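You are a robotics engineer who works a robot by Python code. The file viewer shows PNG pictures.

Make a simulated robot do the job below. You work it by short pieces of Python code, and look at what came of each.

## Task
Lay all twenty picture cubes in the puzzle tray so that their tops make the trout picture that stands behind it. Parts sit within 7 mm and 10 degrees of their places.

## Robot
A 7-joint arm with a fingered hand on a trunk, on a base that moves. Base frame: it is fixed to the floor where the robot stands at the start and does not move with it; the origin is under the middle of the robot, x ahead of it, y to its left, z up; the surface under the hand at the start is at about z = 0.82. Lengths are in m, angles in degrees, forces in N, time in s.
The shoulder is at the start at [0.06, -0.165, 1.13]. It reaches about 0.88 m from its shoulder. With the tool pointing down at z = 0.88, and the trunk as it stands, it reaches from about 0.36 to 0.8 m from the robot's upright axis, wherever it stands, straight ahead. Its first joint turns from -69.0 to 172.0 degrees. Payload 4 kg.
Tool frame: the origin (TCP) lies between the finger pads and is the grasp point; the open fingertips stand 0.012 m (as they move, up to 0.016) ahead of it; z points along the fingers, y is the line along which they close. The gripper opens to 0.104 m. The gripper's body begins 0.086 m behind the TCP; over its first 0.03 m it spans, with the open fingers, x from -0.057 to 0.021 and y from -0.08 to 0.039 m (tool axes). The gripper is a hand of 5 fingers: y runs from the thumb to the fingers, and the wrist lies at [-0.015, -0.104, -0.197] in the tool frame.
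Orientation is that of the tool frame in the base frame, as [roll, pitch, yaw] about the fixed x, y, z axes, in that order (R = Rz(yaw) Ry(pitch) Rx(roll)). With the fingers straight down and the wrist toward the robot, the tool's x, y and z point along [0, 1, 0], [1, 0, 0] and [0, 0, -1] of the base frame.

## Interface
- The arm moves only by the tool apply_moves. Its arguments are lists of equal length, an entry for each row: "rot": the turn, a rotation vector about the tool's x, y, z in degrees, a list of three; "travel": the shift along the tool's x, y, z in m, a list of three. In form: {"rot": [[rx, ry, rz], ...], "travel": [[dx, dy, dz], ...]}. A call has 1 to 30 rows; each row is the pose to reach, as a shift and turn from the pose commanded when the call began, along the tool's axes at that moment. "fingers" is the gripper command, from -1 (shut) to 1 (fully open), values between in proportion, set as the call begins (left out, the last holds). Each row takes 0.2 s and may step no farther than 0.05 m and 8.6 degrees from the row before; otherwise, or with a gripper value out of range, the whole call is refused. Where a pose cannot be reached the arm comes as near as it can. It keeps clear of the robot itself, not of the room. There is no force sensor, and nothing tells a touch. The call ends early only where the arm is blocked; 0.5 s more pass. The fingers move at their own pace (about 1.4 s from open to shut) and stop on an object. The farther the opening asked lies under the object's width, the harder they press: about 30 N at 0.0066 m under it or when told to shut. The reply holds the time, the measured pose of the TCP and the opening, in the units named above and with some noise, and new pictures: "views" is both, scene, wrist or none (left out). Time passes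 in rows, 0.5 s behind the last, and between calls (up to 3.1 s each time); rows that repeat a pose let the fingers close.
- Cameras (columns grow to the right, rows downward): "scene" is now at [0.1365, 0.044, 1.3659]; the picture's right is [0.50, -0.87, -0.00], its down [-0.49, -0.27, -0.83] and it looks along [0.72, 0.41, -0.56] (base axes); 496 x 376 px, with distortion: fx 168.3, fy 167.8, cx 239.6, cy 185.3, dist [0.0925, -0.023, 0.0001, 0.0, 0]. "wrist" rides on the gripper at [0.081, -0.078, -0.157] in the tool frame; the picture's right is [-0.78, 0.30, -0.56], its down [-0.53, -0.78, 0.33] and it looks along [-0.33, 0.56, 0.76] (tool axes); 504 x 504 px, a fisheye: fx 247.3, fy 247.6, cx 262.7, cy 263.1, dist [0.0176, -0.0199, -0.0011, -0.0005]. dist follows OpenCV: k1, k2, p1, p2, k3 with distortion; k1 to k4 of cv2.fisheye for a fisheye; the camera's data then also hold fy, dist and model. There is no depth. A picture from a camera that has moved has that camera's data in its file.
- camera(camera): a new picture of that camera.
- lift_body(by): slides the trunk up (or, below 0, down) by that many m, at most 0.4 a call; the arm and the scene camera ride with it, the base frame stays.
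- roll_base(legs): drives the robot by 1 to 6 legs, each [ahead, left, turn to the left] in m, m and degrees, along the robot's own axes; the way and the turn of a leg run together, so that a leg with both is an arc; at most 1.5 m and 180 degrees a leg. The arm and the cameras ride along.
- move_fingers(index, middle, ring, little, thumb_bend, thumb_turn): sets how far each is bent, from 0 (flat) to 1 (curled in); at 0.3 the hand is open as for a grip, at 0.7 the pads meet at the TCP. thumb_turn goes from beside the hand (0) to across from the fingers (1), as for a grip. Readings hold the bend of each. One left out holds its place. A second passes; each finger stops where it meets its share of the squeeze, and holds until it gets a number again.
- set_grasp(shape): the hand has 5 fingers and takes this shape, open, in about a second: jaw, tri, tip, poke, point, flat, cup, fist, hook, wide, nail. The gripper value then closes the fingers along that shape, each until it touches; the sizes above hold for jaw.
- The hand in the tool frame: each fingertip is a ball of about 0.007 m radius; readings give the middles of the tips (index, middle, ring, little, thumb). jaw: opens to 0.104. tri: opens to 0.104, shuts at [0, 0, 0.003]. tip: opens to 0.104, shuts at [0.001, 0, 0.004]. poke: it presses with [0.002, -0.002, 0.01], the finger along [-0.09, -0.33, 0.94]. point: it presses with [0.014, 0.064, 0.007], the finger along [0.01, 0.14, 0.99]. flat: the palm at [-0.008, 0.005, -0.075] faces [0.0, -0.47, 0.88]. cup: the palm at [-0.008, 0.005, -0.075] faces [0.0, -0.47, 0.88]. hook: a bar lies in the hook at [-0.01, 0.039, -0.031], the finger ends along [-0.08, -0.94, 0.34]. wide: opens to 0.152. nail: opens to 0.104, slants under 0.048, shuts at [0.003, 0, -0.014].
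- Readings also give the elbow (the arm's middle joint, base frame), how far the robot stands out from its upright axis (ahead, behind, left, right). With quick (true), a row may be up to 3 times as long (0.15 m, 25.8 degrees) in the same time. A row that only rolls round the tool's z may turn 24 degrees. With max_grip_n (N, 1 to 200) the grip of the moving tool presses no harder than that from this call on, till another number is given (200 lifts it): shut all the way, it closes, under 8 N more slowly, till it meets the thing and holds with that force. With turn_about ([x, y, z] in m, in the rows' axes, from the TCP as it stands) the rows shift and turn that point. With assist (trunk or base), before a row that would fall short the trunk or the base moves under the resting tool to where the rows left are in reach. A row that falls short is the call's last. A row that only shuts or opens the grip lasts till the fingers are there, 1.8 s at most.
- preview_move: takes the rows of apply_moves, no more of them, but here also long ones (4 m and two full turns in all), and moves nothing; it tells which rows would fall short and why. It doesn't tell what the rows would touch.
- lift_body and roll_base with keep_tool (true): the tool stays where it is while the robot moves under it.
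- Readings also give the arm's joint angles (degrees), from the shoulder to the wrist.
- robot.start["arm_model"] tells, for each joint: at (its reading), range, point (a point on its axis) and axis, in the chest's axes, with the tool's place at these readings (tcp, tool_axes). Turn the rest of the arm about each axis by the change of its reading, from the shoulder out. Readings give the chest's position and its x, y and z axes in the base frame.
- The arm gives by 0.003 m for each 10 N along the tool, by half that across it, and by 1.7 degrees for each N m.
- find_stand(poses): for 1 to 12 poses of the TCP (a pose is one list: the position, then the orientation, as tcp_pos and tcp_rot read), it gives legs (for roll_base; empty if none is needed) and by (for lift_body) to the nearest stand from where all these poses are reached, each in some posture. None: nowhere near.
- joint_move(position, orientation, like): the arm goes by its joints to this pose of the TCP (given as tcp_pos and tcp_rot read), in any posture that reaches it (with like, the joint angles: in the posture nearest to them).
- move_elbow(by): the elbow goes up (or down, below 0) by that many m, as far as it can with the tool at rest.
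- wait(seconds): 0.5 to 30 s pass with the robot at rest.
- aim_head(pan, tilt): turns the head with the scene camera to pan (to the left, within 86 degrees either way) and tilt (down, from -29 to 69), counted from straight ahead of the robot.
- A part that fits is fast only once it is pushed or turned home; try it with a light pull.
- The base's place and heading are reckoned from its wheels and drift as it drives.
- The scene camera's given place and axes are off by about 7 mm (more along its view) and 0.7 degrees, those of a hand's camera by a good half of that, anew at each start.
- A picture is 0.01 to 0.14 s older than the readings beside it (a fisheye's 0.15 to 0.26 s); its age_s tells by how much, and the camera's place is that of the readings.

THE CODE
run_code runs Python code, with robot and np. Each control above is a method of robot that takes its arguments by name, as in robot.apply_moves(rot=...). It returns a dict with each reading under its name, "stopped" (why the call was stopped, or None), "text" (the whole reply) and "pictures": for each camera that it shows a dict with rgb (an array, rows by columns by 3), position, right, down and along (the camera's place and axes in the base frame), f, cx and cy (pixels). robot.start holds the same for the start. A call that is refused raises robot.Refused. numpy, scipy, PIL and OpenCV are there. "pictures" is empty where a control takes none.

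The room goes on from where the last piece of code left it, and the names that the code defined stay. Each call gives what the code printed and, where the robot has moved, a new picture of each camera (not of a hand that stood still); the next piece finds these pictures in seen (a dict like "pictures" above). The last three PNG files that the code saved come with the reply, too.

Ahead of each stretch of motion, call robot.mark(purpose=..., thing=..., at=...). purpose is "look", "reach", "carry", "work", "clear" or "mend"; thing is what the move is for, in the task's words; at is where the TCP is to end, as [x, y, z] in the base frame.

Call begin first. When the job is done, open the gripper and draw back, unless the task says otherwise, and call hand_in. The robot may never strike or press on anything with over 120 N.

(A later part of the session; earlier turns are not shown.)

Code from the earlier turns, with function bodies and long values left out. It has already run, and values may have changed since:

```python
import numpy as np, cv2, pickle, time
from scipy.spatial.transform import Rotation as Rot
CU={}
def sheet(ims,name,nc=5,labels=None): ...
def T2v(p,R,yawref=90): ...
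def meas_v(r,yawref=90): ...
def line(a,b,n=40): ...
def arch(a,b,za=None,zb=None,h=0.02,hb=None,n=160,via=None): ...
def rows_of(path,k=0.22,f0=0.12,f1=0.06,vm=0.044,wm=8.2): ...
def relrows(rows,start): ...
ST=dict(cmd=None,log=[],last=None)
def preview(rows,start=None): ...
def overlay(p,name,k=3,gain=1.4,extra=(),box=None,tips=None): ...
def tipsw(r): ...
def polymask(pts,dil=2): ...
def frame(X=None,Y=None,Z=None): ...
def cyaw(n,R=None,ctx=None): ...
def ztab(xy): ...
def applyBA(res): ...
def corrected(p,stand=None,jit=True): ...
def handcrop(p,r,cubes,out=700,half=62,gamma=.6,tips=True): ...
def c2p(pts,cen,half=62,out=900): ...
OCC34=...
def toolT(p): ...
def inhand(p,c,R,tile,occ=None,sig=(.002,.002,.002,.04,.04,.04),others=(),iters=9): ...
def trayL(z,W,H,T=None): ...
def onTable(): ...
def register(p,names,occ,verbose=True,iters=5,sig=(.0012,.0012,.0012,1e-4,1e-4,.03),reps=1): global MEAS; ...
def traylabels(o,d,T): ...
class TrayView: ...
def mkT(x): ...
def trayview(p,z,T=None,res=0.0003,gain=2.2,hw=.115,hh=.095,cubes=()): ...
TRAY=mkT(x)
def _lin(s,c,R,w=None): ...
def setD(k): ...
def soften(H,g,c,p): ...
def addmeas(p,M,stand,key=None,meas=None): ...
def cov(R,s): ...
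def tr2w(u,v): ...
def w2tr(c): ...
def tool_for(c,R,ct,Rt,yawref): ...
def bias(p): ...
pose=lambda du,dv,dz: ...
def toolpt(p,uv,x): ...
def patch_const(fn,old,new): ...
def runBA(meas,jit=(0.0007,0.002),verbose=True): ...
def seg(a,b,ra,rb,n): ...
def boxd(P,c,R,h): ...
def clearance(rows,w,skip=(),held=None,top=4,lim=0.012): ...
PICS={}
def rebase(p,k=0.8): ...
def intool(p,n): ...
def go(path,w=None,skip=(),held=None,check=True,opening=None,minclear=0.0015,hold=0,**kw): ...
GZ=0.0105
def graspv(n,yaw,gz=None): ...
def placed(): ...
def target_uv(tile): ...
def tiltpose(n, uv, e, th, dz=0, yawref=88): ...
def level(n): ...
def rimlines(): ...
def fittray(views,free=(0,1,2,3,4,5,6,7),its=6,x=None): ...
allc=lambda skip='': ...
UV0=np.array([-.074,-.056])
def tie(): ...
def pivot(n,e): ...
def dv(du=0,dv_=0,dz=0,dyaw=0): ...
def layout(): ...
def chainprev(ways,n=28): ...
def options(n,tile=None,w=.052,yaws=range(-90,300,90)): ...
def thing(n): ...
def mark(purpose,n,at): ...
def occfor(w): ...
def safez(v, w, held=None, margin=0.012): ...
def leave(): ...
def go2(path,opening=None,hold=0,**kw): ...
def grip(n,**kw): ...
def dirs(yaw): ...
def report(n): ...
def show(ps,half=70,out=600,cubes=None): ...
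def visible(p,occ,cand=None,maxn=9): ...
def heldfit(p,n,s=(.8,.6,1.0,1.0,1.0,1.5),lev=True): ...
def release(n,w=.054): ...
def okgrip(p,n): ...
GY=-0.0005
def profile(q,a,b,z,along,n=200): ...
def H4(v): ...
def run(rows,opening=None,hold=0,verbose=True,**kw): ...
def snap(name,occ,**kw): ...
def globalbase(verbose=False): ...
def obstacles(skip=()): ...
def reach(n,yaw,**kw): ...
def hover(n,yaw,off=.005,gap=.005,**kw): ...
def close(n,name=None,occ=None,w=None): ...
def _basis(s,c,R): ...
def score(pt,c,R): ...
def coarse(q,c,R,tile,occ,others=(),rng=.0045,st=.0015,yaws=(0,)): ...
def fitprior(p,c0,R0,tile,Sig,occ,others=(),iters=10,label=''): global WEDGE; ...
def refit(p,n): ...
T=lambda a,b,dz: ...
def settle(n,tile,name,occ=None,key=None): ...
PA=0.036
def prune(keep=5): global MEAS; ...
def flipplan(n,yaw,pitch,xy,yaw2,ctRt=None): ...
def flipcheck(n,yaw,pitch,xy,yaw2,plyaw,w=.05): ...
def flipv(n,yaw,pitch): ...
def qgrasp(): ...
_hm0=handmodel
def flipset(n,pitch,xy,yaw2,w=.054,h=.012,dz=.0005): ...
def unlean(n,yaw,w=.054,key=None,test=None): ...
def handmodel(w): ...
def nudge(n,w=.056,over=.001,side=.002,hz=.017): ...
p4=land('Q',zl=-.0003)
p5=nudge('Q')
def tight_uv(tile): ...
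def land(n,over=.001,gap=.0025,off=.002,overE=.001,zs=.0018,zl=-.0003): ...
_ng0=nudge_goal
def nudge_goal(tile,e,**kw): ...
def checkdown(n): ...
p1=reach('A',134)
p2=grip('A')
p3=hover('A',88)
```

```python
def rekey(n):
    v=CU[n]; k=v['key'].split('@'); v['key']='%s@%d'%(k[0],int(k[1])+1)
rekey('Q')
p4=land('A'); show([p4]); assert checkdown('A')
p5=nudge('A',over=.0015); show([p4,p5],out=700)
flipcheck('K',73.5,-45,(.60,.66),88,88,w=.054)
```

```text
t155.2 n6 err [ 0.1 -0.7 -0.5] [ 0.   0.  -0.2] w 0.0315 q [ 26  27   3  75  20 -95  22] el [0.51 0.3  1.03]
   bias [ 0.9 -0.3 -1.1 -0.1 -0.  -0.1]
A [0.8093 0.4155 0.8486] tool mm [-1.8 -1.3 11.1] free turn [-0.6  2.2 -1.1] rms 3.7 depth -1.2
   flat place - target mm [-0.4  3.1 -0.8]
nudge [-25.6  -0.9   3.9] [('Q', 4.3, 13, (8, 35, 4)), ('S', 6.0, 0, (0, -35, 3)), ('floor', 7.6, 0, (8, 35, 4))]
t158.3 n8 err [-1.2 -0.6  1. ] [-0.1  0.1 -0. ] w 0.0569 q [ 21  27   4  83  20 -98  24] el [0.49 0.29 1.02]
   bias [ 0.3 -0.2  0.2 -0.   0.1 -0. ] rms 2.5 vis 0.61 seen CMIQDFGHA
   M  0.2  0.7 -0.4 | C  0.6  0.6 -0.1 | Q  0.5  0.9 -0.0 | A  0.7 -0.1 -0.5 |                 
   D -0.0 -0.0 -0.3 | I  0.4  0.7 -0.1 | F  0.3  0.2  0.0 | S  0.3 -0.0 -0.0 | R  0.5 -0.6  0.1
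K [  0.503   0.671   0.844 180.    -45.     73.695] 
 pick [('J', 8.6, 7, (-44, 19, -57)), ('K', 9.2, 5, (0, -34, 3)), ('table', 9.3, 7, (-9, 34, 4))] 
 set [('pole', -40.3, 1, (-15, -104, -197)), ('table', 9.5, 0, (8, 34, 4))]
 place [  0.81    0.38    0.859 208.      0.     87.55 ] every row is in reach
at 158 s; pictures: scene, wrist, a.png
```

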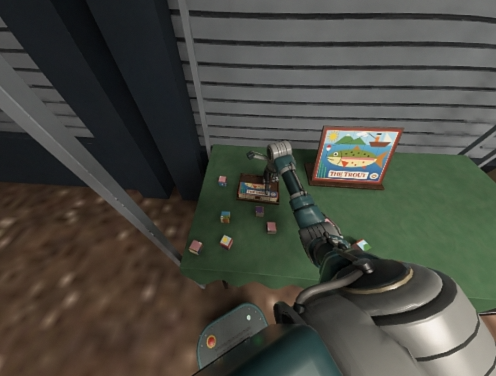

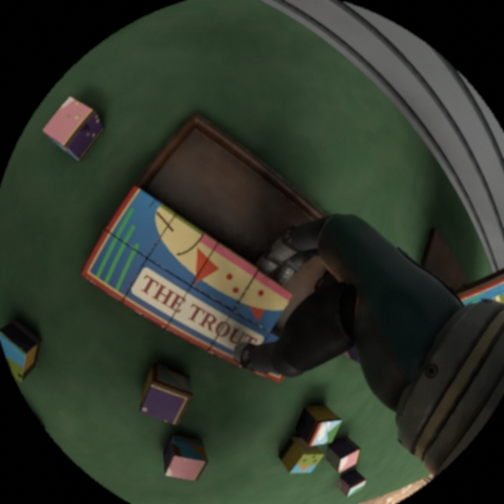

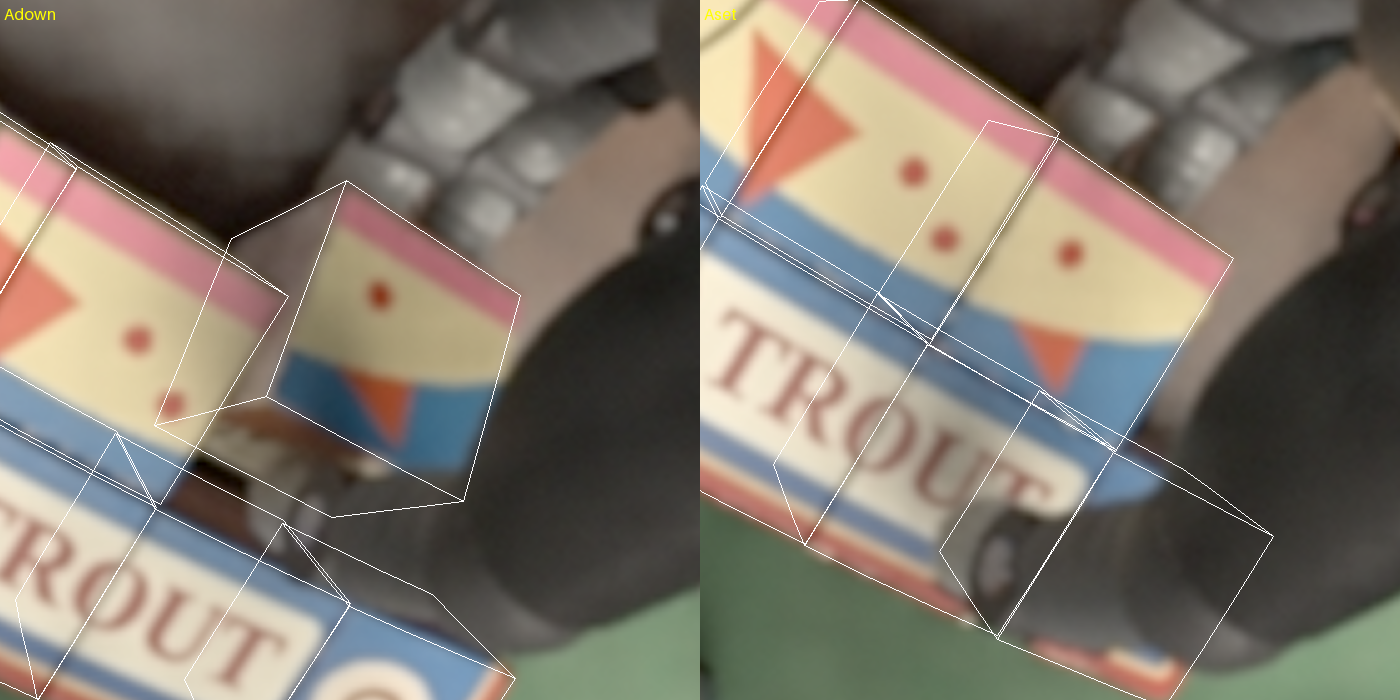

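```python
flipcheck('B',0,-45,(.74,.62),88,88,w=.054)
flipcheck('B',0,-42,(.75,.60),80,88,w=.054)
options('J')
```

```text
B [  0.828   0.629   0.844 180.    -45.     -1.751] 
 pick [('B', 9.2, 5, (0, -34, 3)), ('table', 9.3, 7, (-9, 34, 4))] 
 set [('table', 9.5, 0, (8, 34, 4))]
 place [  0.852   0.522   0.859 208.      0.     87.55 ] every row is in reach
B [  0.828   0.629   0.845 180.    -42.     -1.751] 
 pick [('B', 9.2, 5, (0, -34, 3)), ('table', 9.9, 7, (-9, 34, 4))] 
 set [('table', 8.9, 0, (8, 34, 4))]
 place [  0.852   0.522   0.859 208.      0.     87.55 ] every row is in reach
J pick 160 place -2 tilt 0 [] | every row is in reach
J pick 250 place 88 tilt 28 [] | every row is in reach
J pick -20 place 178 tilt 0 [] | would fall short: row 10, 11, 12, 13, 14, 15, 16, 17 (row 10: joint 6, 7 at its end (1 is at the shoulder); short by 0.015 m and 5.0 degrees; another posture of the arm reaches the last pose; with assist the robot looks for a place from which the rows are in r
J pick 70 place 268 tilt 28 [] | would fall short: row 25, 26, 27, 28 (row 25: the arm is stretched; short by 0.015 m and 8.0 degrees; no clear posture reaches the last pose from here; it does with the base 0.2 m ahead and 0.0 to the left and the trunk moved by -0.15; with assist the robot lo
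at 158 s; pictures: scene, wrist
```

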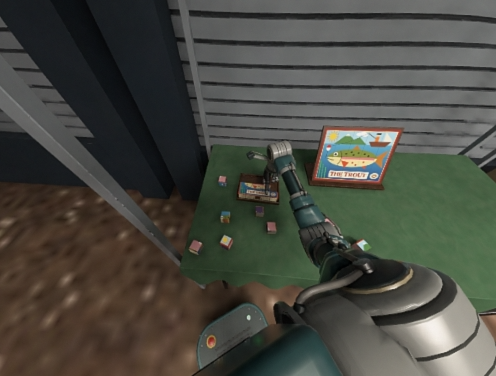

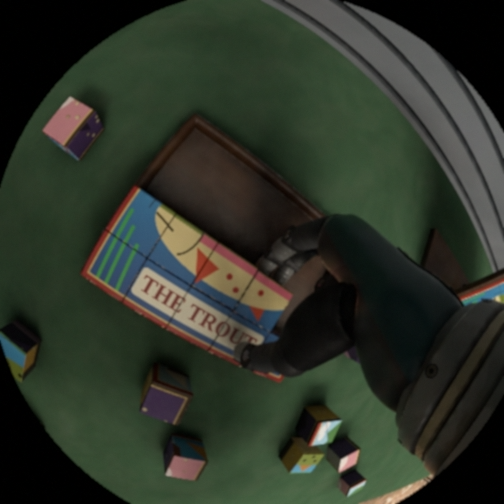

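```python
def reachflip(n,yaw,pitch,w=.054,**kw): return reach(n,yaw,w=w,g=flipv(n,yaw,pitch),**kw)
def okflip(p,n):
    ct,Rt=intool(p,n); return abs(ct[0])<.0035 and abs(ct[1]-GY)<.004 and abs(ct[2]-GZ)<.003
p1=reachflip('B',0,-45); show([p1],out=800,half=90)
```

```text
clear [('A', 3.2, 0, (8, 35, 4)), ('Q', 7.2, 0, (8, 35, 4)), ('B', 10.1, 55, (0, -35, 3))]
t163.0 n21 err [-1.9 -1.2  0.8] [ 0.2 -0.3 -0.1] w 0.0574 q [ 36  -1 -30  51 -38 -96 161] el [0.48 0.49 1.03]
   bias [-1.3 -0.2  0.2  0.  -0.2 -0. ]
B in tool [ 0.8 -0.7 11.5] yaw -0.0 seen E
at 163 s; pictures: scene, wrist, a.png
```

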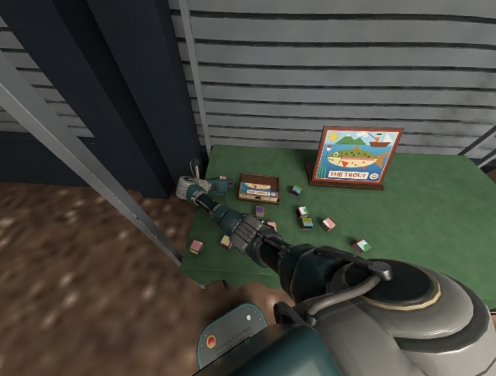

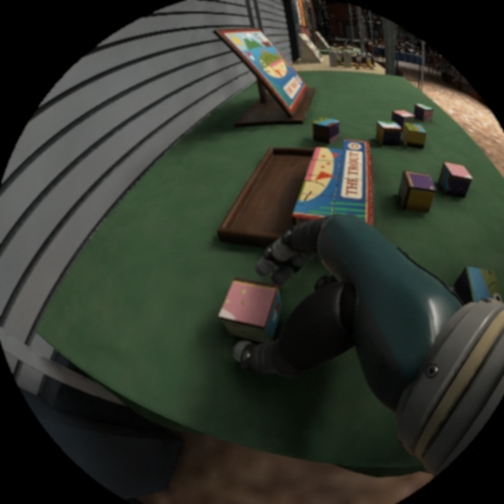

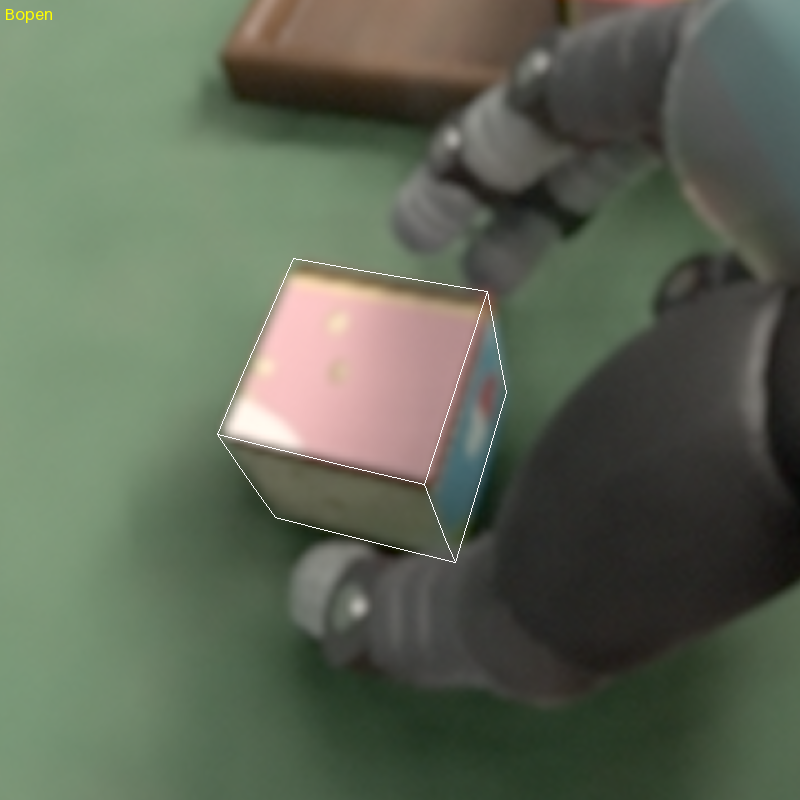

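```python
def doflip(n,pitch,xy,yaw2,name=None):
    v=CU[n]; P_,R_=toolT(PICS[n+'open']); Rt0=R_.T@v['R']; ct0=R_.T@(v['c']-P_)
    p2=grip(n); dev=np.abs(p2['fit']['dev']).max()
    if np.linalg.norm((v['ct']-ct0)[[0,2]])>.003 or dev>6: show([p2]); raise RuntimeError('grip differs')
    v['Rt']=Rt0; globalbase(); path,s,rg,c,Rc,cl=flipset(n,pitch,xy,yaw2)
    if any(c_[1]<1.5 for c_ in cl): raise RuntimeError('too close')
    mark('work',n,s); r=go2(path)
    p3=snap(n+'flip',OCC34,verbose=False); f=heldfit(p3,n,lev=False,s=(1,1,1,2,2,2)); print(np.round(Rot.from_matrix(f['R']).as_euler('xyz',degrees=True),1),np.round((f['c']-c)*1e3,1)); rebase(p3,.7)
    return p2,p3
assert okflip(p1,'B'); p2,p3=doflip('B',-45,(.745,.61),85); show([p2,p3],out=700,half=80)
```

```text
t164.5 n1 err [-0.7 -1.   1.1] [ 0.2  0.  -0.1] w 0.0324 q [ 36  -1 -30  51 -38 -96 161] el [0.48 0.48 1.03]
   bias [ 0.4  0.  -0.   0.2 -0.  -0.1]
B closed [0.8353 0.626  0.8369] tool mm [ 0.5  2.3 11.1] free turn [2.8 1.9 1.3] rms 4.6 depth 2.2
   tips [[8.9, 21.6, 3.8], [-7.1, 22.0, 4.0], [0.5, -23.7, 2.9]]
set [  0.7433   0.6177   0.8457 179.9566  44.831   84.9694] [('table', 11.2, 58, (8, 24, 4))]
t169.4 n22 err [-0.6 -1.   1.5] [-0.1 -0.1  0. ] w 0.0317 q [  43    7  -55   59  -13 -108   53] el [0.52 0.46 1.05]
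   bias [ 0.  -1.9  0.1 -0.2 -0.  -0.1]
B [0.7424 0.608  0.8363] tool mm [ 1.2 -0.3 12.2] free turn [1.  0.4 0.7] rms 2.9 depth -3.5
[  0.2   0.4 -95.7] [-2.6 -2.  -0.6]
at 169 s; pictures: scene, wrist, a.png
```

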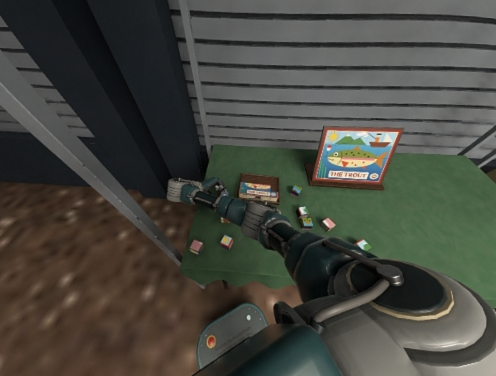

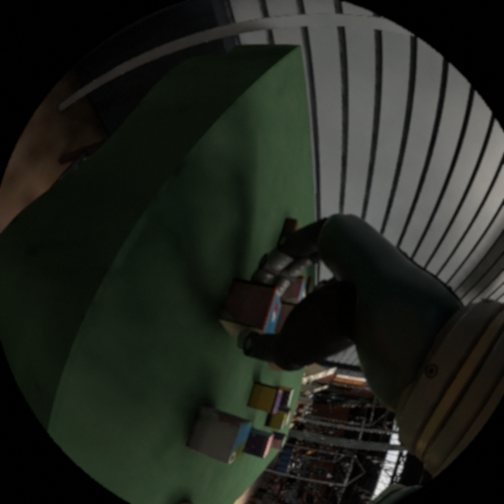

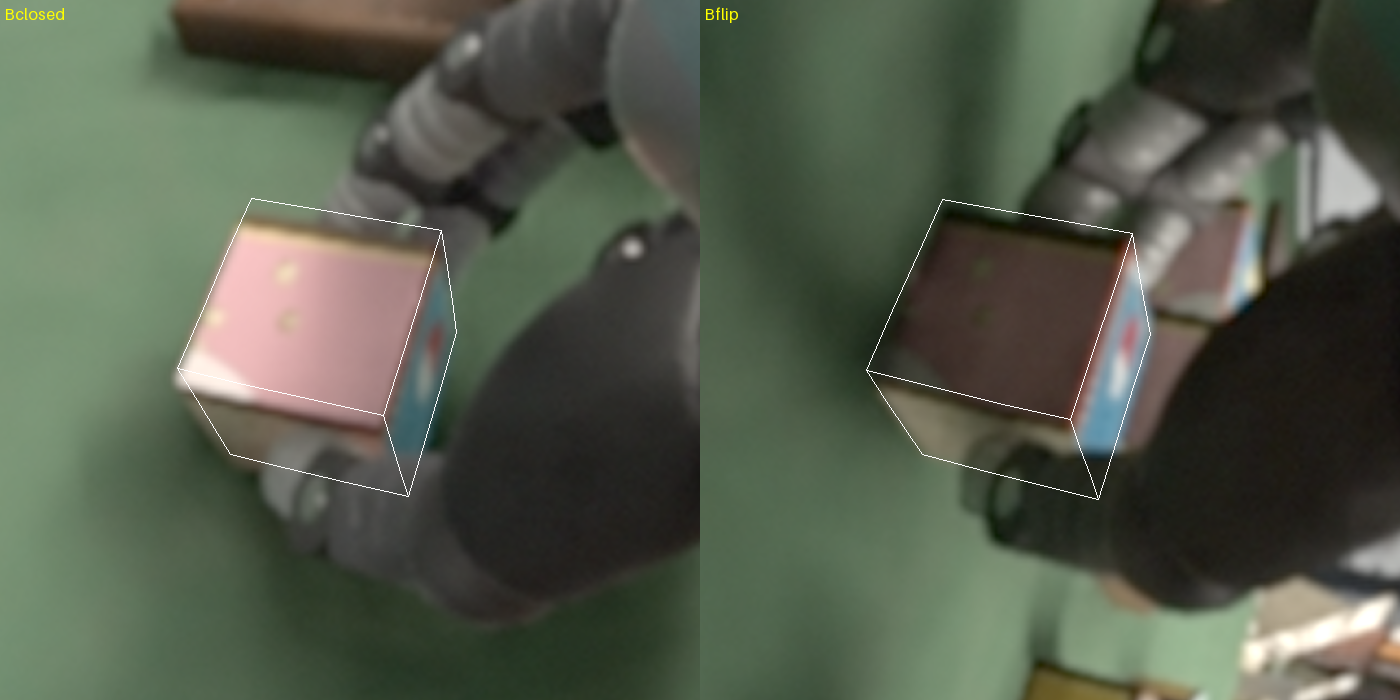

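```python
p1=unlean('B',85,test=88); assert okgrip(p1,'B')
p2=grip('B'); p3=hover('B',88); show([p1,p2,p3],out=500)
```

```text
clear [('B', 9.2, 9, (0, -34, 3)), ('table', 11.0, 0, (8, 34, 4))]
every row is in reach
fingertips at the last pose, as now bent (base frame): [[0.869, 0.531, 0.845], [0.869, 0.514, 0.844], [0.872, 0.497, 0.915], [0.873, 0.486, 0.921], [0.827, 0.524, 0.868]]
t173.5 n13 err [-2.   0.5 -0.1] [ 0.4 -0.1  0.2] w 0.0544 q [ 24  26 -38  95   0 -87  70] el [0.5  0.32 1.01]
   bias [-1.3  0.5 -0.4  0.3 -0.1  0.2]
B in tool [ 1.1 -0.6 10.1] yaw -1.1 rms 2.9
t175.0 n1 err [-1.2  0.2 -0.1] [0.1 0.1 0.1] w 0.0334 q [ 24  26 -38  95   0 -87  70] el [0.5  0.32 1.01]
   bias [-0.2  0.7 -0.8  0.1  0.   0. ]
B closed [0.7429 0.6091 0.837 ] tool mm [0.1 1.3 9.3] free turn [-0.1  1.1 -0.6] rms 3.0 depth -2.0
   tips [[7.6, 22.8, 3.8], [-9.4, 23.4, 3.5], [-1.2, -23.1, 2.5]]
clear [('cube-rim', 8.3, 59, ''), ('cube-M', 9.1, 58, ''), ('cube-C', 9.6, 58, '')]
t177.7 n11 err [-1.8 -2.   1.2] [ 0.   0.1 -0.1] w 0.0324 q [ 44  29 -24  59  31 -88  37] el [0.58 0.34 1.09]
   bias [ 0.4 -0.7  1.5 -0.1  0.  -0. ]
B [0.8519 0.5166 0.8629] tool mm [0.3 0.8 9.9] free turn [-0.3  2.2  1.2] rms 3.4 depth -2.2
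   flat place - target mm [ 5.8  4.7 13.3]
at 178 s; pictures: scene, wrist, a.png
```

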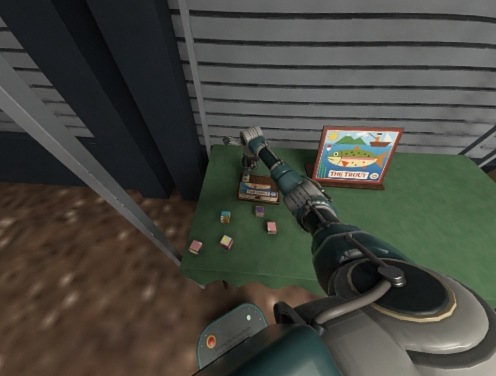

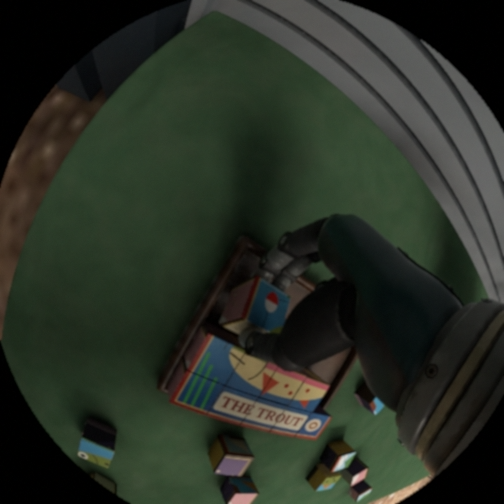

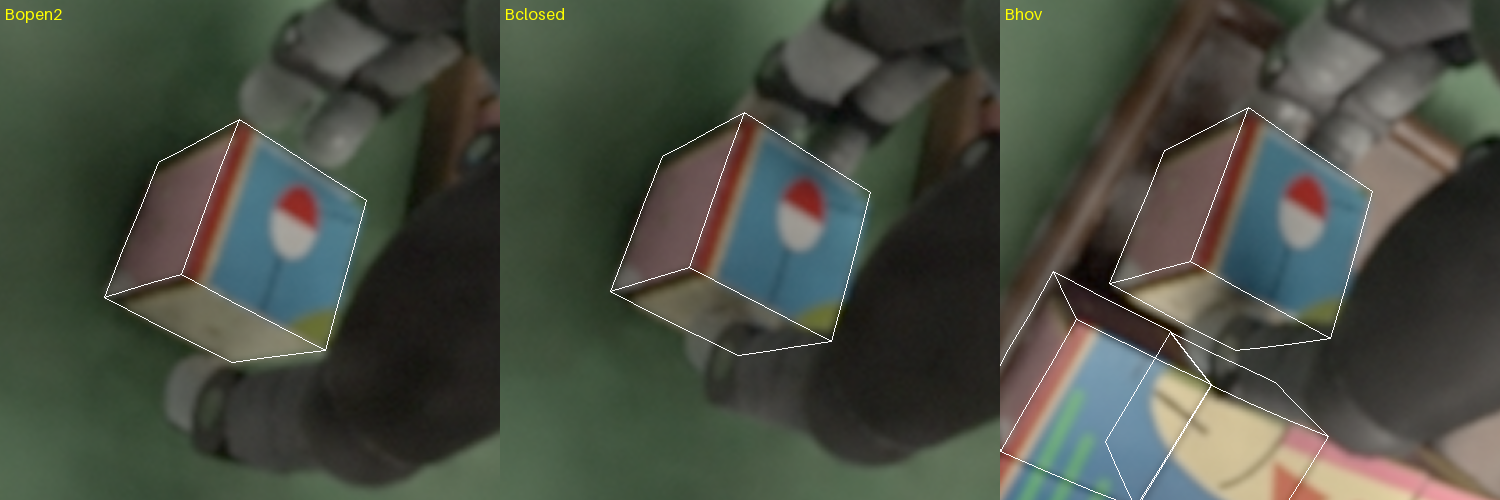

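```python
p4=land('B',over=.0005); show([p4]); assert checkdown('B')
p5=nudge('B',over=.0015); show([p4,p5],out=700); options('E'); options('J')
```

```text
t179.4 n6 err [-0.4 -0.6 -1.1] [0.3 0.1 0.2] w 0.0328 q [ 44  28 -25  56  31 -86  36] el [0.57 0.34 1.09]
   bias [ 0.2 -0.5 -1.   0.1 -0.   0.1]
B [0.8495 0.5209 0.8487] tool mm [-1.   0.1  9.8] free turn [-0.2 -0.9 -0.9] rms 3.5 depth -0.4
   flat place - target mm [ 0.9  2.  -1. ]
nudge [-23.1  -1.    4.8] [('rim', 5.6, 0, (8, 35, 4)), ('M', 5.7, 0, (0, -35, 3)), ('floor', 7.2, 0, (8, 35, 4))]
t182.5 n8 err [-0.7 -0.8 -0.5] [0.2 0.1 0.1] w 0.0579 q [ 39  29 -24  65  31 -89  39] el [0.56 0.33 1.07]
   bias [ 0.1  0.7 -1.5 -0.2  0.  -0.1] rms 3.3 vis 0.84 seen MDIAEGB
   B  0.9  0.9 -0.3 |                  |                  |                  |                 
   M  0.3  0.7 -0.3 | C  0.6  0.3 -0.0 | Q  0.6  0.6  0.0 | A  1.1 -0.2 -0.4 |                 
   D -0.0 -0.0 -0.3 | I  0.4  0.1 -0.2 | F  0.4  0.0  0.0 | S  0.3 -0.1 -0.1 | R  0.4 -0.6  0.1
E pick -1 place -2 tilt 28 [] | would fall short: row 13, 14, 15, 16, 17, 18 (row 13: joint 6, 7 at its end (1 is at the shoulder); short by 0.019 m and 8.0 degrees; another posture of the arm reaches the last pose; with assist the robot looks for a place from which the rows are in reach)
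E pick 89 place 88 tilt 28 [] | every row is in reach
E pick 179 place 178 tilt 28 [] | every row is in reach
E pick 269 place 268 tilt 28 [] | would fall short: row 22, 23, 24, 25, 26, 27, 28 (row 22: joint 6 at its end (1 is at the shoulder); short by 0.009 m and 1.0 degrees; no clear posture reaches the last pose from here; it does with the base 0.2 m ahead and 0.0 to the left and the trunk moved b
J pick 160 place -2 tilt 0 [] | every row is in reach
J pick 250 place 88 tilt 28 [] | every row is in reach
J pick -20 place 178 tilt 0 [] | would fall short: row 10, 11, 12, 13, 14, 15, 16, 17 (row 10: joint 6, 7 at its end (1 is at the shoulder); short by 0.013 m and 5.0 degrees; another posture of the arm reaches the last pose; with assist the robot looks for a place from which the rows are in r
J pick 70 place 268 tilt 28 [] | would fall short: row 25, 26, 27, 28 (row 25: the arm is stretched; short by 0.016 m and 8.0 degrees; no clear posture reaches the last pose from here; it does with the base 0.2 m ahead and 0.0 to the left and the trunk moved by -0.15; with assist the robot lo
at 183 s; pictures: scene, wrist, a.png
```

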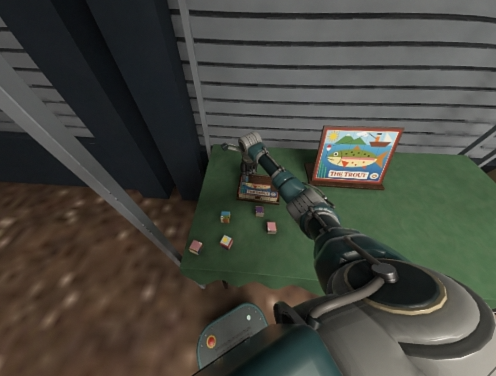

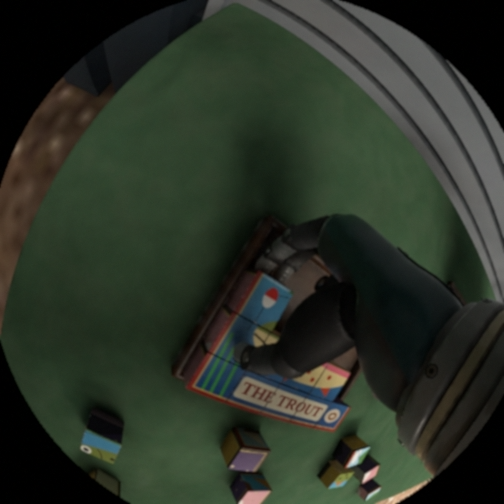

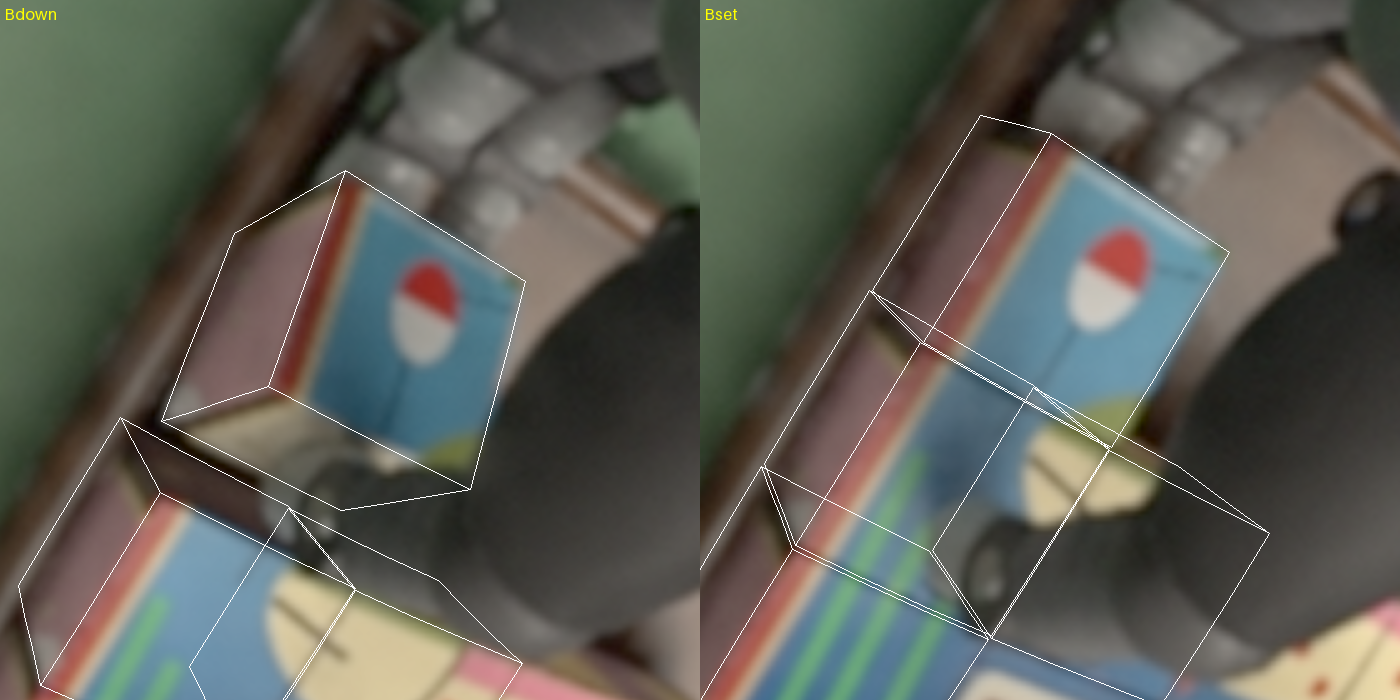

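```python
p1=reach('E',89); assert okgrip(p1,'E')
p2=grip('E'); p3=hover('E',88); show([p1,p2,p3],out=500)
assert np.abs(p3['fit']['dev']).max()<5
p4=land('E'); show([p2,p3,p4],out=500); assert checkdown('E')
p5=nudge('E',over=.0015); show([p3,p4,p5],out=500); options('J')
```

```text
clear [('B', 1.9, 0, (-9, 35, 4)), ('E', 10.1, 55, (0, -35, 3))]
t185.4 n12 err [-2.1  0.1  1.2] [-0.2  0.  -0.1] w 0.0569 q [ 12  30 -41 114  -6 -92  74] el [0.45 0.27 1.  ]
   bias [-0.7  0.4  1.  -0.2 -0.   0. ]
E in tool [-0.4  0.1 11.5] yaw 0.0 seen JE
t186.9 n1 err [-0.4 -1.1 -1.4] [-0.  -0.1 -0.1] w 0.0322 q [ 12  30 -41 114  -6 -92  74] el [0.45 0.27 1.  ]
   bias [-0.9 -0.1 -2.3  0.  -0.1 -0.1]
E closed [0.6389 0.5882 0.8371] tool mm [-0.3  0.9  9. ] free turn [-0.6 -0.7  0.4] rms 2.7 depth 0.3
   tips [[9.4, 23.5, 3.9], [-7.9, 22.9, 3.8], [0.0, -23.7, 2.9]]
clear [('cube-B', 4.9, 54, ''), ('cube-Q', 8.9, 58, ''), ('cube-C', 9.2, 58, ''), ('cube-M', 10.3, 58, '')]
t190.0 n13 err [-0.7 -1.2 -0.4] [0.1 0.  0.1] w 0.0324 q [ 40  33 -22  62  34 -87  33] el [0.57 0.31 1.08]
   bias [ 0.3  0.1 -0.7 -0.  -0.1  0.1]
E [0.8498 0.4806 0.8605] tool mm [-0.   0.4  9.8] free turn [-0.5  1.4 -0.2] rms 3.4 depth -0.4
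   flat place - target mm [ 4.5  4.5 10.8]
t191.5 n5 err [-0.8 -1.2  0.3] [0.  0.  0.1] w 0.0316 q [ 40  32 -23  60  34 -86  33] el [0.57 0.32 1.08]
   bias [ 0.2 -1.1  1.  -0.  -0.1  0.1]
E [0.8487 0.4863 0.8509] tool mm [0.4 0.5 9.3] free turn [-0.6  2.  -1. ] rms 3.8 depth -1.6
   flat place - target mm [-1.2  3.1  1.2]
nudge [-23.3  -1.    3.2] [('B', 5.3, 13, (8, 35, 4)), ('C', 6.4, 0, (0, -35, 3)), ('floor', 8.0, 0, (-9, 35, 4)), ('rim', 8.9, 0, (-9, 36, -1))]
t194.6 n8 err [-1.3 -0.2  1.8] [0.  0.1 0.1] w 0.0573 q [ 36  34 -22  69  34 -89  37] el [0.56 0.3  1.07]
   bias [ 0.1  0.5 -0.3 -0.1 -0.  -0. ] rms 2.6 vis 0.61 seen BMDIFRGE
   B  0.8  0.5 -0.7 | E  1.0  0.2  0.6 |                  |                  |                 
   M  0.4  0.9 -0.3 | C  0.6  0.3  0.0 | Q  0.6  0.6  0.0 | A  1.0 -0.2 -0.4 |                 
   D -0.0 -0.0 -0.3 | I  0.4 -0.0 -0.1 | F  0.4 -0.1  0.0 | S  0.3 -0.1 -0.1 | R  0.5 -0.6  0.0
J pick 160 place -2 tilt 0 [] | every row is in reach
J pick 250 place 88 tilt 28 [] | every row is in reach
J pick -20 place 178 tilt 0 [] | would fall short: row 10, 11, 12, 13, 14, 15, 16, 17 (row 10: joint 6, 7 at its end (1 is at the shoulder); short by 0.013 m and 5.0 degrees; another posture of the arm reaches the last pose; with assist the robot looks for a place from which the rows are in r
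J pick 70 place 268 tilt 28 [] | would fall short: row 25, 26, 27, 28 (row 25: the arm is stretched; short by 0.015 m and 8.0 degrees; no clear posture reaches the last pose from here; it does with the base 0.2 m ahead and 0.0 to the left and the trunk moved by -0.15; with assist the robot lo
at 195 s; pictures: scene, wrist, a.png
```

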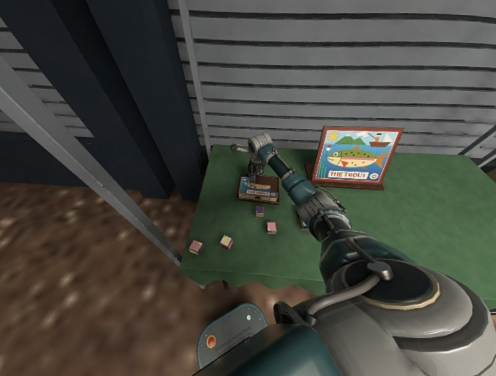

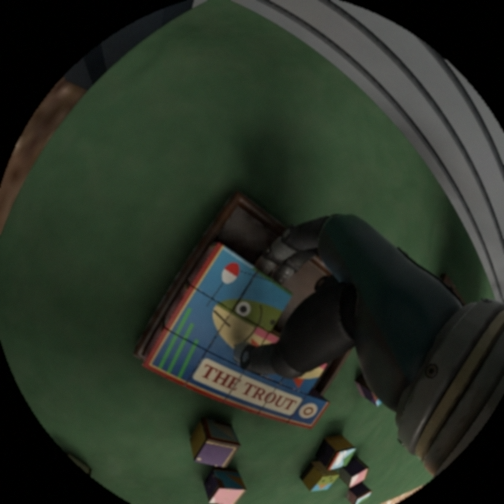

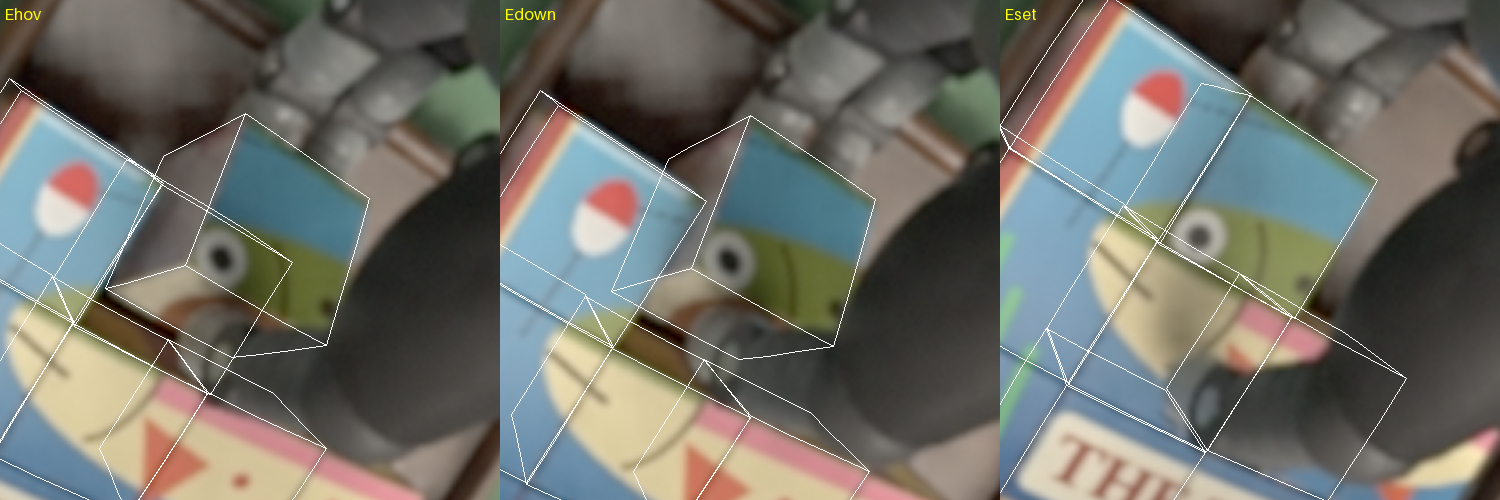

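```python
p1=reach('J',160); assert okgrip(p1,'J')
p2=grip('J'); p3=hover('J',-2,dz=.014); show([p1,p2,p3],out=500)
```

```text
clear [('E', 2.6, 0, (-9, 35, 4)), ('B', 7.9, 0, (8, 35, 4)), ('J', 10.1, 55, (0, -35, 3))]
t198.4 n17 err [0.5 0.2 0.3] [ 0.2 -0.3 -0. ] w 0.0558 q [ -2  47 -35 126  30 -56  10] el [0.43 0.16 1.05]
   bias [ 0.5 -0.5  1.2  0.1 -0.1 -0. ]
J in tool [ 0.6 -0.2 11.7] yaw -0.0 seen JKR
t199.9 n1 err [ 0.2  0.5 -0.4] [ 0.1 -0.2 -0. ] w 0.033 q [ -2  47 -35 126  30 -56  10] el [0.43 0.16 1.05]
   bias [ 0.3 -0.1 -1.2  0.  -0.1  0. ]
J closed [0.5331 0.5715 0.8371] tool mm [-0.4  1.8 10.3] free turn [-0.  -1.3 -1. ] rms 5.4 depth 1.3
   tips [[8.2, 23.5, 4.3], [-8.6, 23.2, 2.9], [-0.8, -23.1, 3.2]]
clear [('cube-B', 4.8, 52, ''), ('cube-E', 5.5, 52, ''), ('E', 8.1, 59, (-9, 24, 4)), ('cube-rim', 8.5, 59, '')]
t206.0 n27 err [ 0.3  0.7 -1.5] [-0.1  0.2  0.2] w 0.0316 q [ 61   5  -2  18 -28 -98 120] el [0.59 0.49 1.15]
   bias [ 0.9  2.2 -1.9 -0.1  0.2  0.4]
J [0.8783 0.5193 0.8543] tool mm [-0.6  0.7 11.5] free turn [2.3 2.3 1.2] rms 5.4 depth -1.4
   flat place - target mm [ 1.7  5.5 10.9]
at 206 s; pictures: scene, wrist, a.png
```

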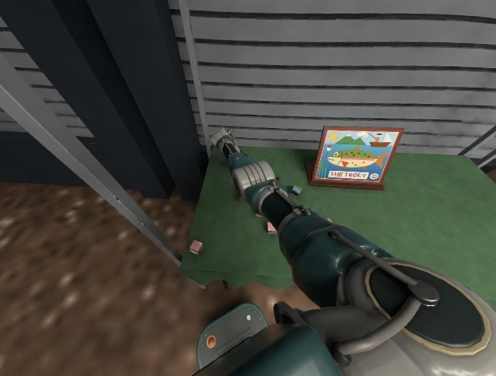

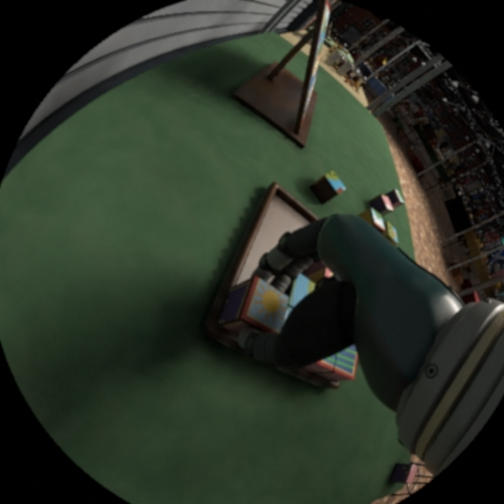

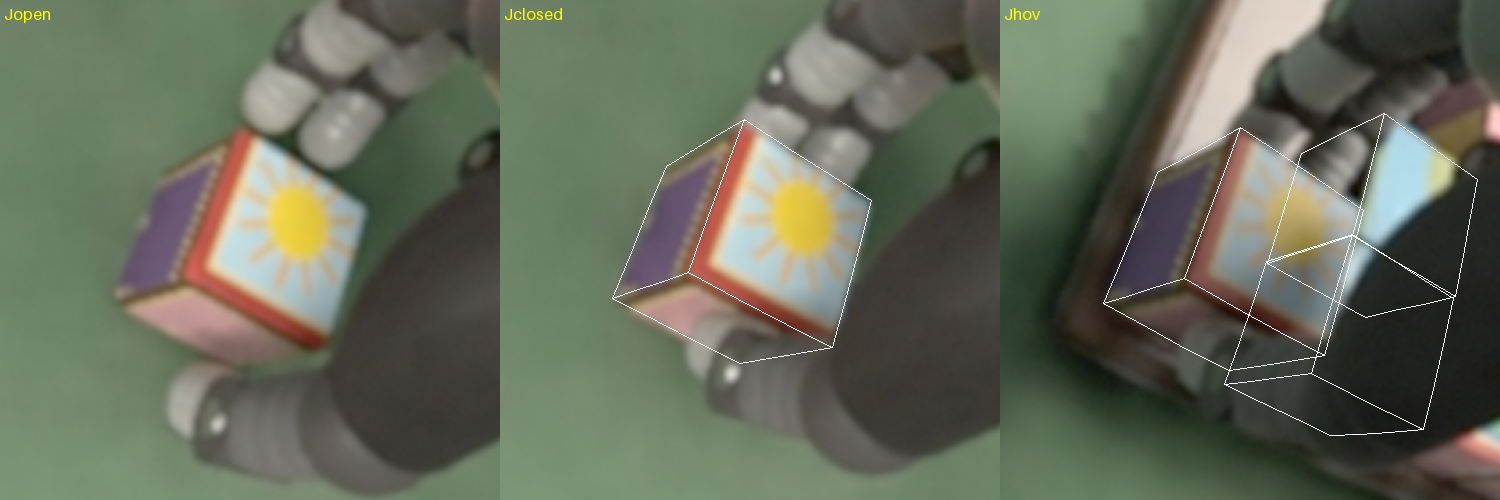

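```python
def land(n,over=.001,gap=.0025,off=.002,overE=.001,zs=.0018,zl=-.0003,z1=.008):
    v=CU[n]; e,sl,th,yaw=v['e'],v['sl'],v['th'],v['yaw']; uv=target_uv(v['tile']); T=lambda a,b,dz:tiltpose(n,uv-e*a-sl*b,e,th,dz=dz,yawref=yaw)
    ex=tight_uv(v['tile'])-uv; ge=gap if th else -overE-ex@e; gs=-over-ex@sl
    a1=T(gap,off,z1); a2=T(gap,off*.8,zs+.001); a3=T(ge,gs,zs); a4=T(ge,gs,zl)
    c0=ST['cmd']; a1[2]=min(a1[2],c0[2])
    r=run(np.r_[rows_of(np.r_[line(c0,a1),line(a1,a2)],k=.08 if z1<.009 else .03,f1=.08,f0=.08),[(a2+a3)/2+[0,0,-.0003,0,0,0],a3,a4]])
    p=snap(n+'down',OCC34,verbose=False); tie(); heldfit(p,n,s=(1.5,1,1.5,1,1,1.5)); report(n); rebase(p,.8); return p
p4=land('J',off=.0012,z1=.0105,zl=-.001); show([p4],out=800)
```

```text
t207.4 n6 err [-0.  -2.4  2.6] [-0.1 -0.2 -0.6] w 0.0314 q [ 58   5  -2  21 -28 -98 120] el [0.58 0.49 1.13]
   bias [ 0.4 -1.9  2.  -0.2 -0.2 -0.6]
J [0.8736 0.518  0.8465] tool mm [1.  2.9 9.5] free turn [ 0.6 17.1  0.2] rms 3.8 depth -0.9
   flat place - target mm [3.3 0.8 3.1]
at 207 s; pictures: scene, wrist, a.png
```

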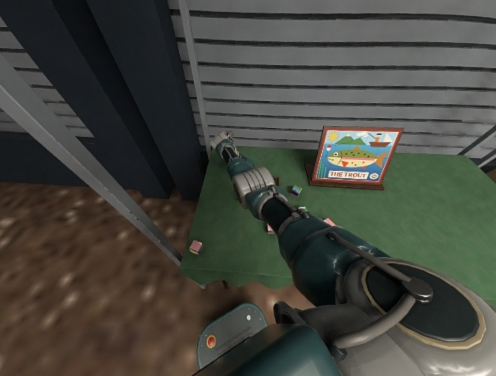

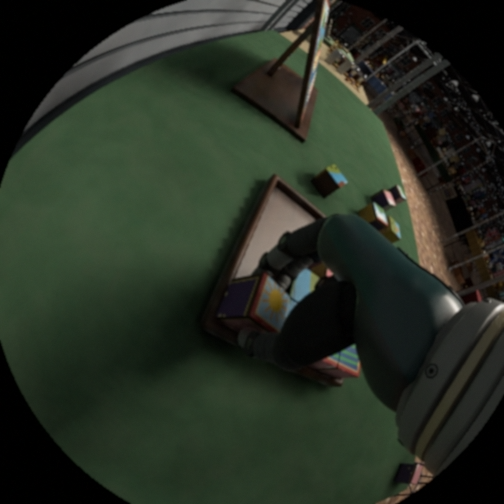

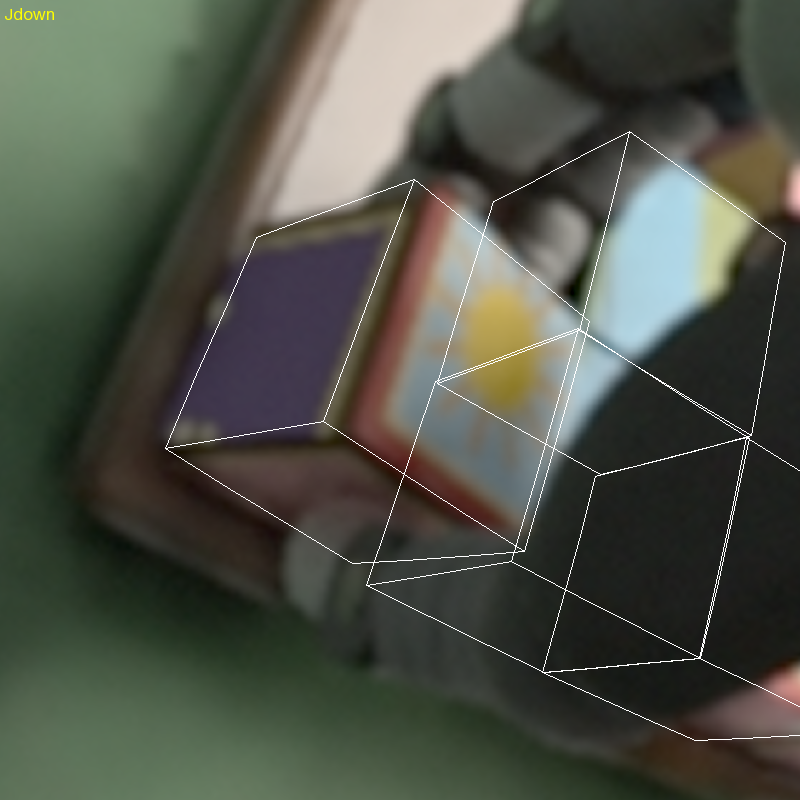

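```python
v=CU['J']; f=p4['fit']; print(f['cfree'],w2tr(f['cfree'])-target_uv((0,0)),Rot.from_matrix(f['Rfree']).as_euler('xyz',degrees=True))
cs=[(u['c'],u['R']) for n,u in CU.items() if '@' in u.get('key','')]
sheet([trayview(PICS[k],z,cubes=cs,res=.0003,gain=2.6) for k,z in [('Eset',TRAY['zr']-.002),('Aset',TRAY['zr']-.002),('Qset',TRAY['zr']-.002),('Qset',TRAY['zf'])]],'a.png',nc=2)
for k in ('Eset','Aset','Qset'): print(k,w2tr(corrected(PICS[k])['position']),corrected(PICS[k])['position'][2])
for k,u in (('Eset',-.07),('Aset',-.04),('Qset',0.0),('Sset',0.0)):
    pr=profile(corrected(PICS[k]),(u,.064),(u,.088),TRAY['zr']-.003,(.012,0),n=25).mean(1); print(k,np.round(pr).astype(int))
```

```text
[0.8744 0.5181 0.8471] [0.003  0.0018] [ 17.3494   0.358  -93.1744]
Eset [-0.1153  0.0138] 1.0336060534515477
Aset [-0.0449 -0.0221] 1.0333139289629674
Qset [-0.0015  0.0603] 1.0349838715554396
Eset [31 30 29 28 27 26 24 23 22 17 10  7  9 15 23 28 25 19 16 17 17 13 10 10 12]
Aset [41 40 38 37 36 35 36 36 31 23 21 22 25 30 39 48 50 43 34 29 28 26 21 19 20]
Qset [49 49 49 49 49 48 48 47 46 41 35 37 46 56 56 45 34 27 21 14 10 12 16 19 23]
Sset [35 34 33 33 32 31 31 30 30 30 27 26 29 33 37 39 40 38 34 30 26 20 13 11 14]
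at 207 s; pictures: a.png
```

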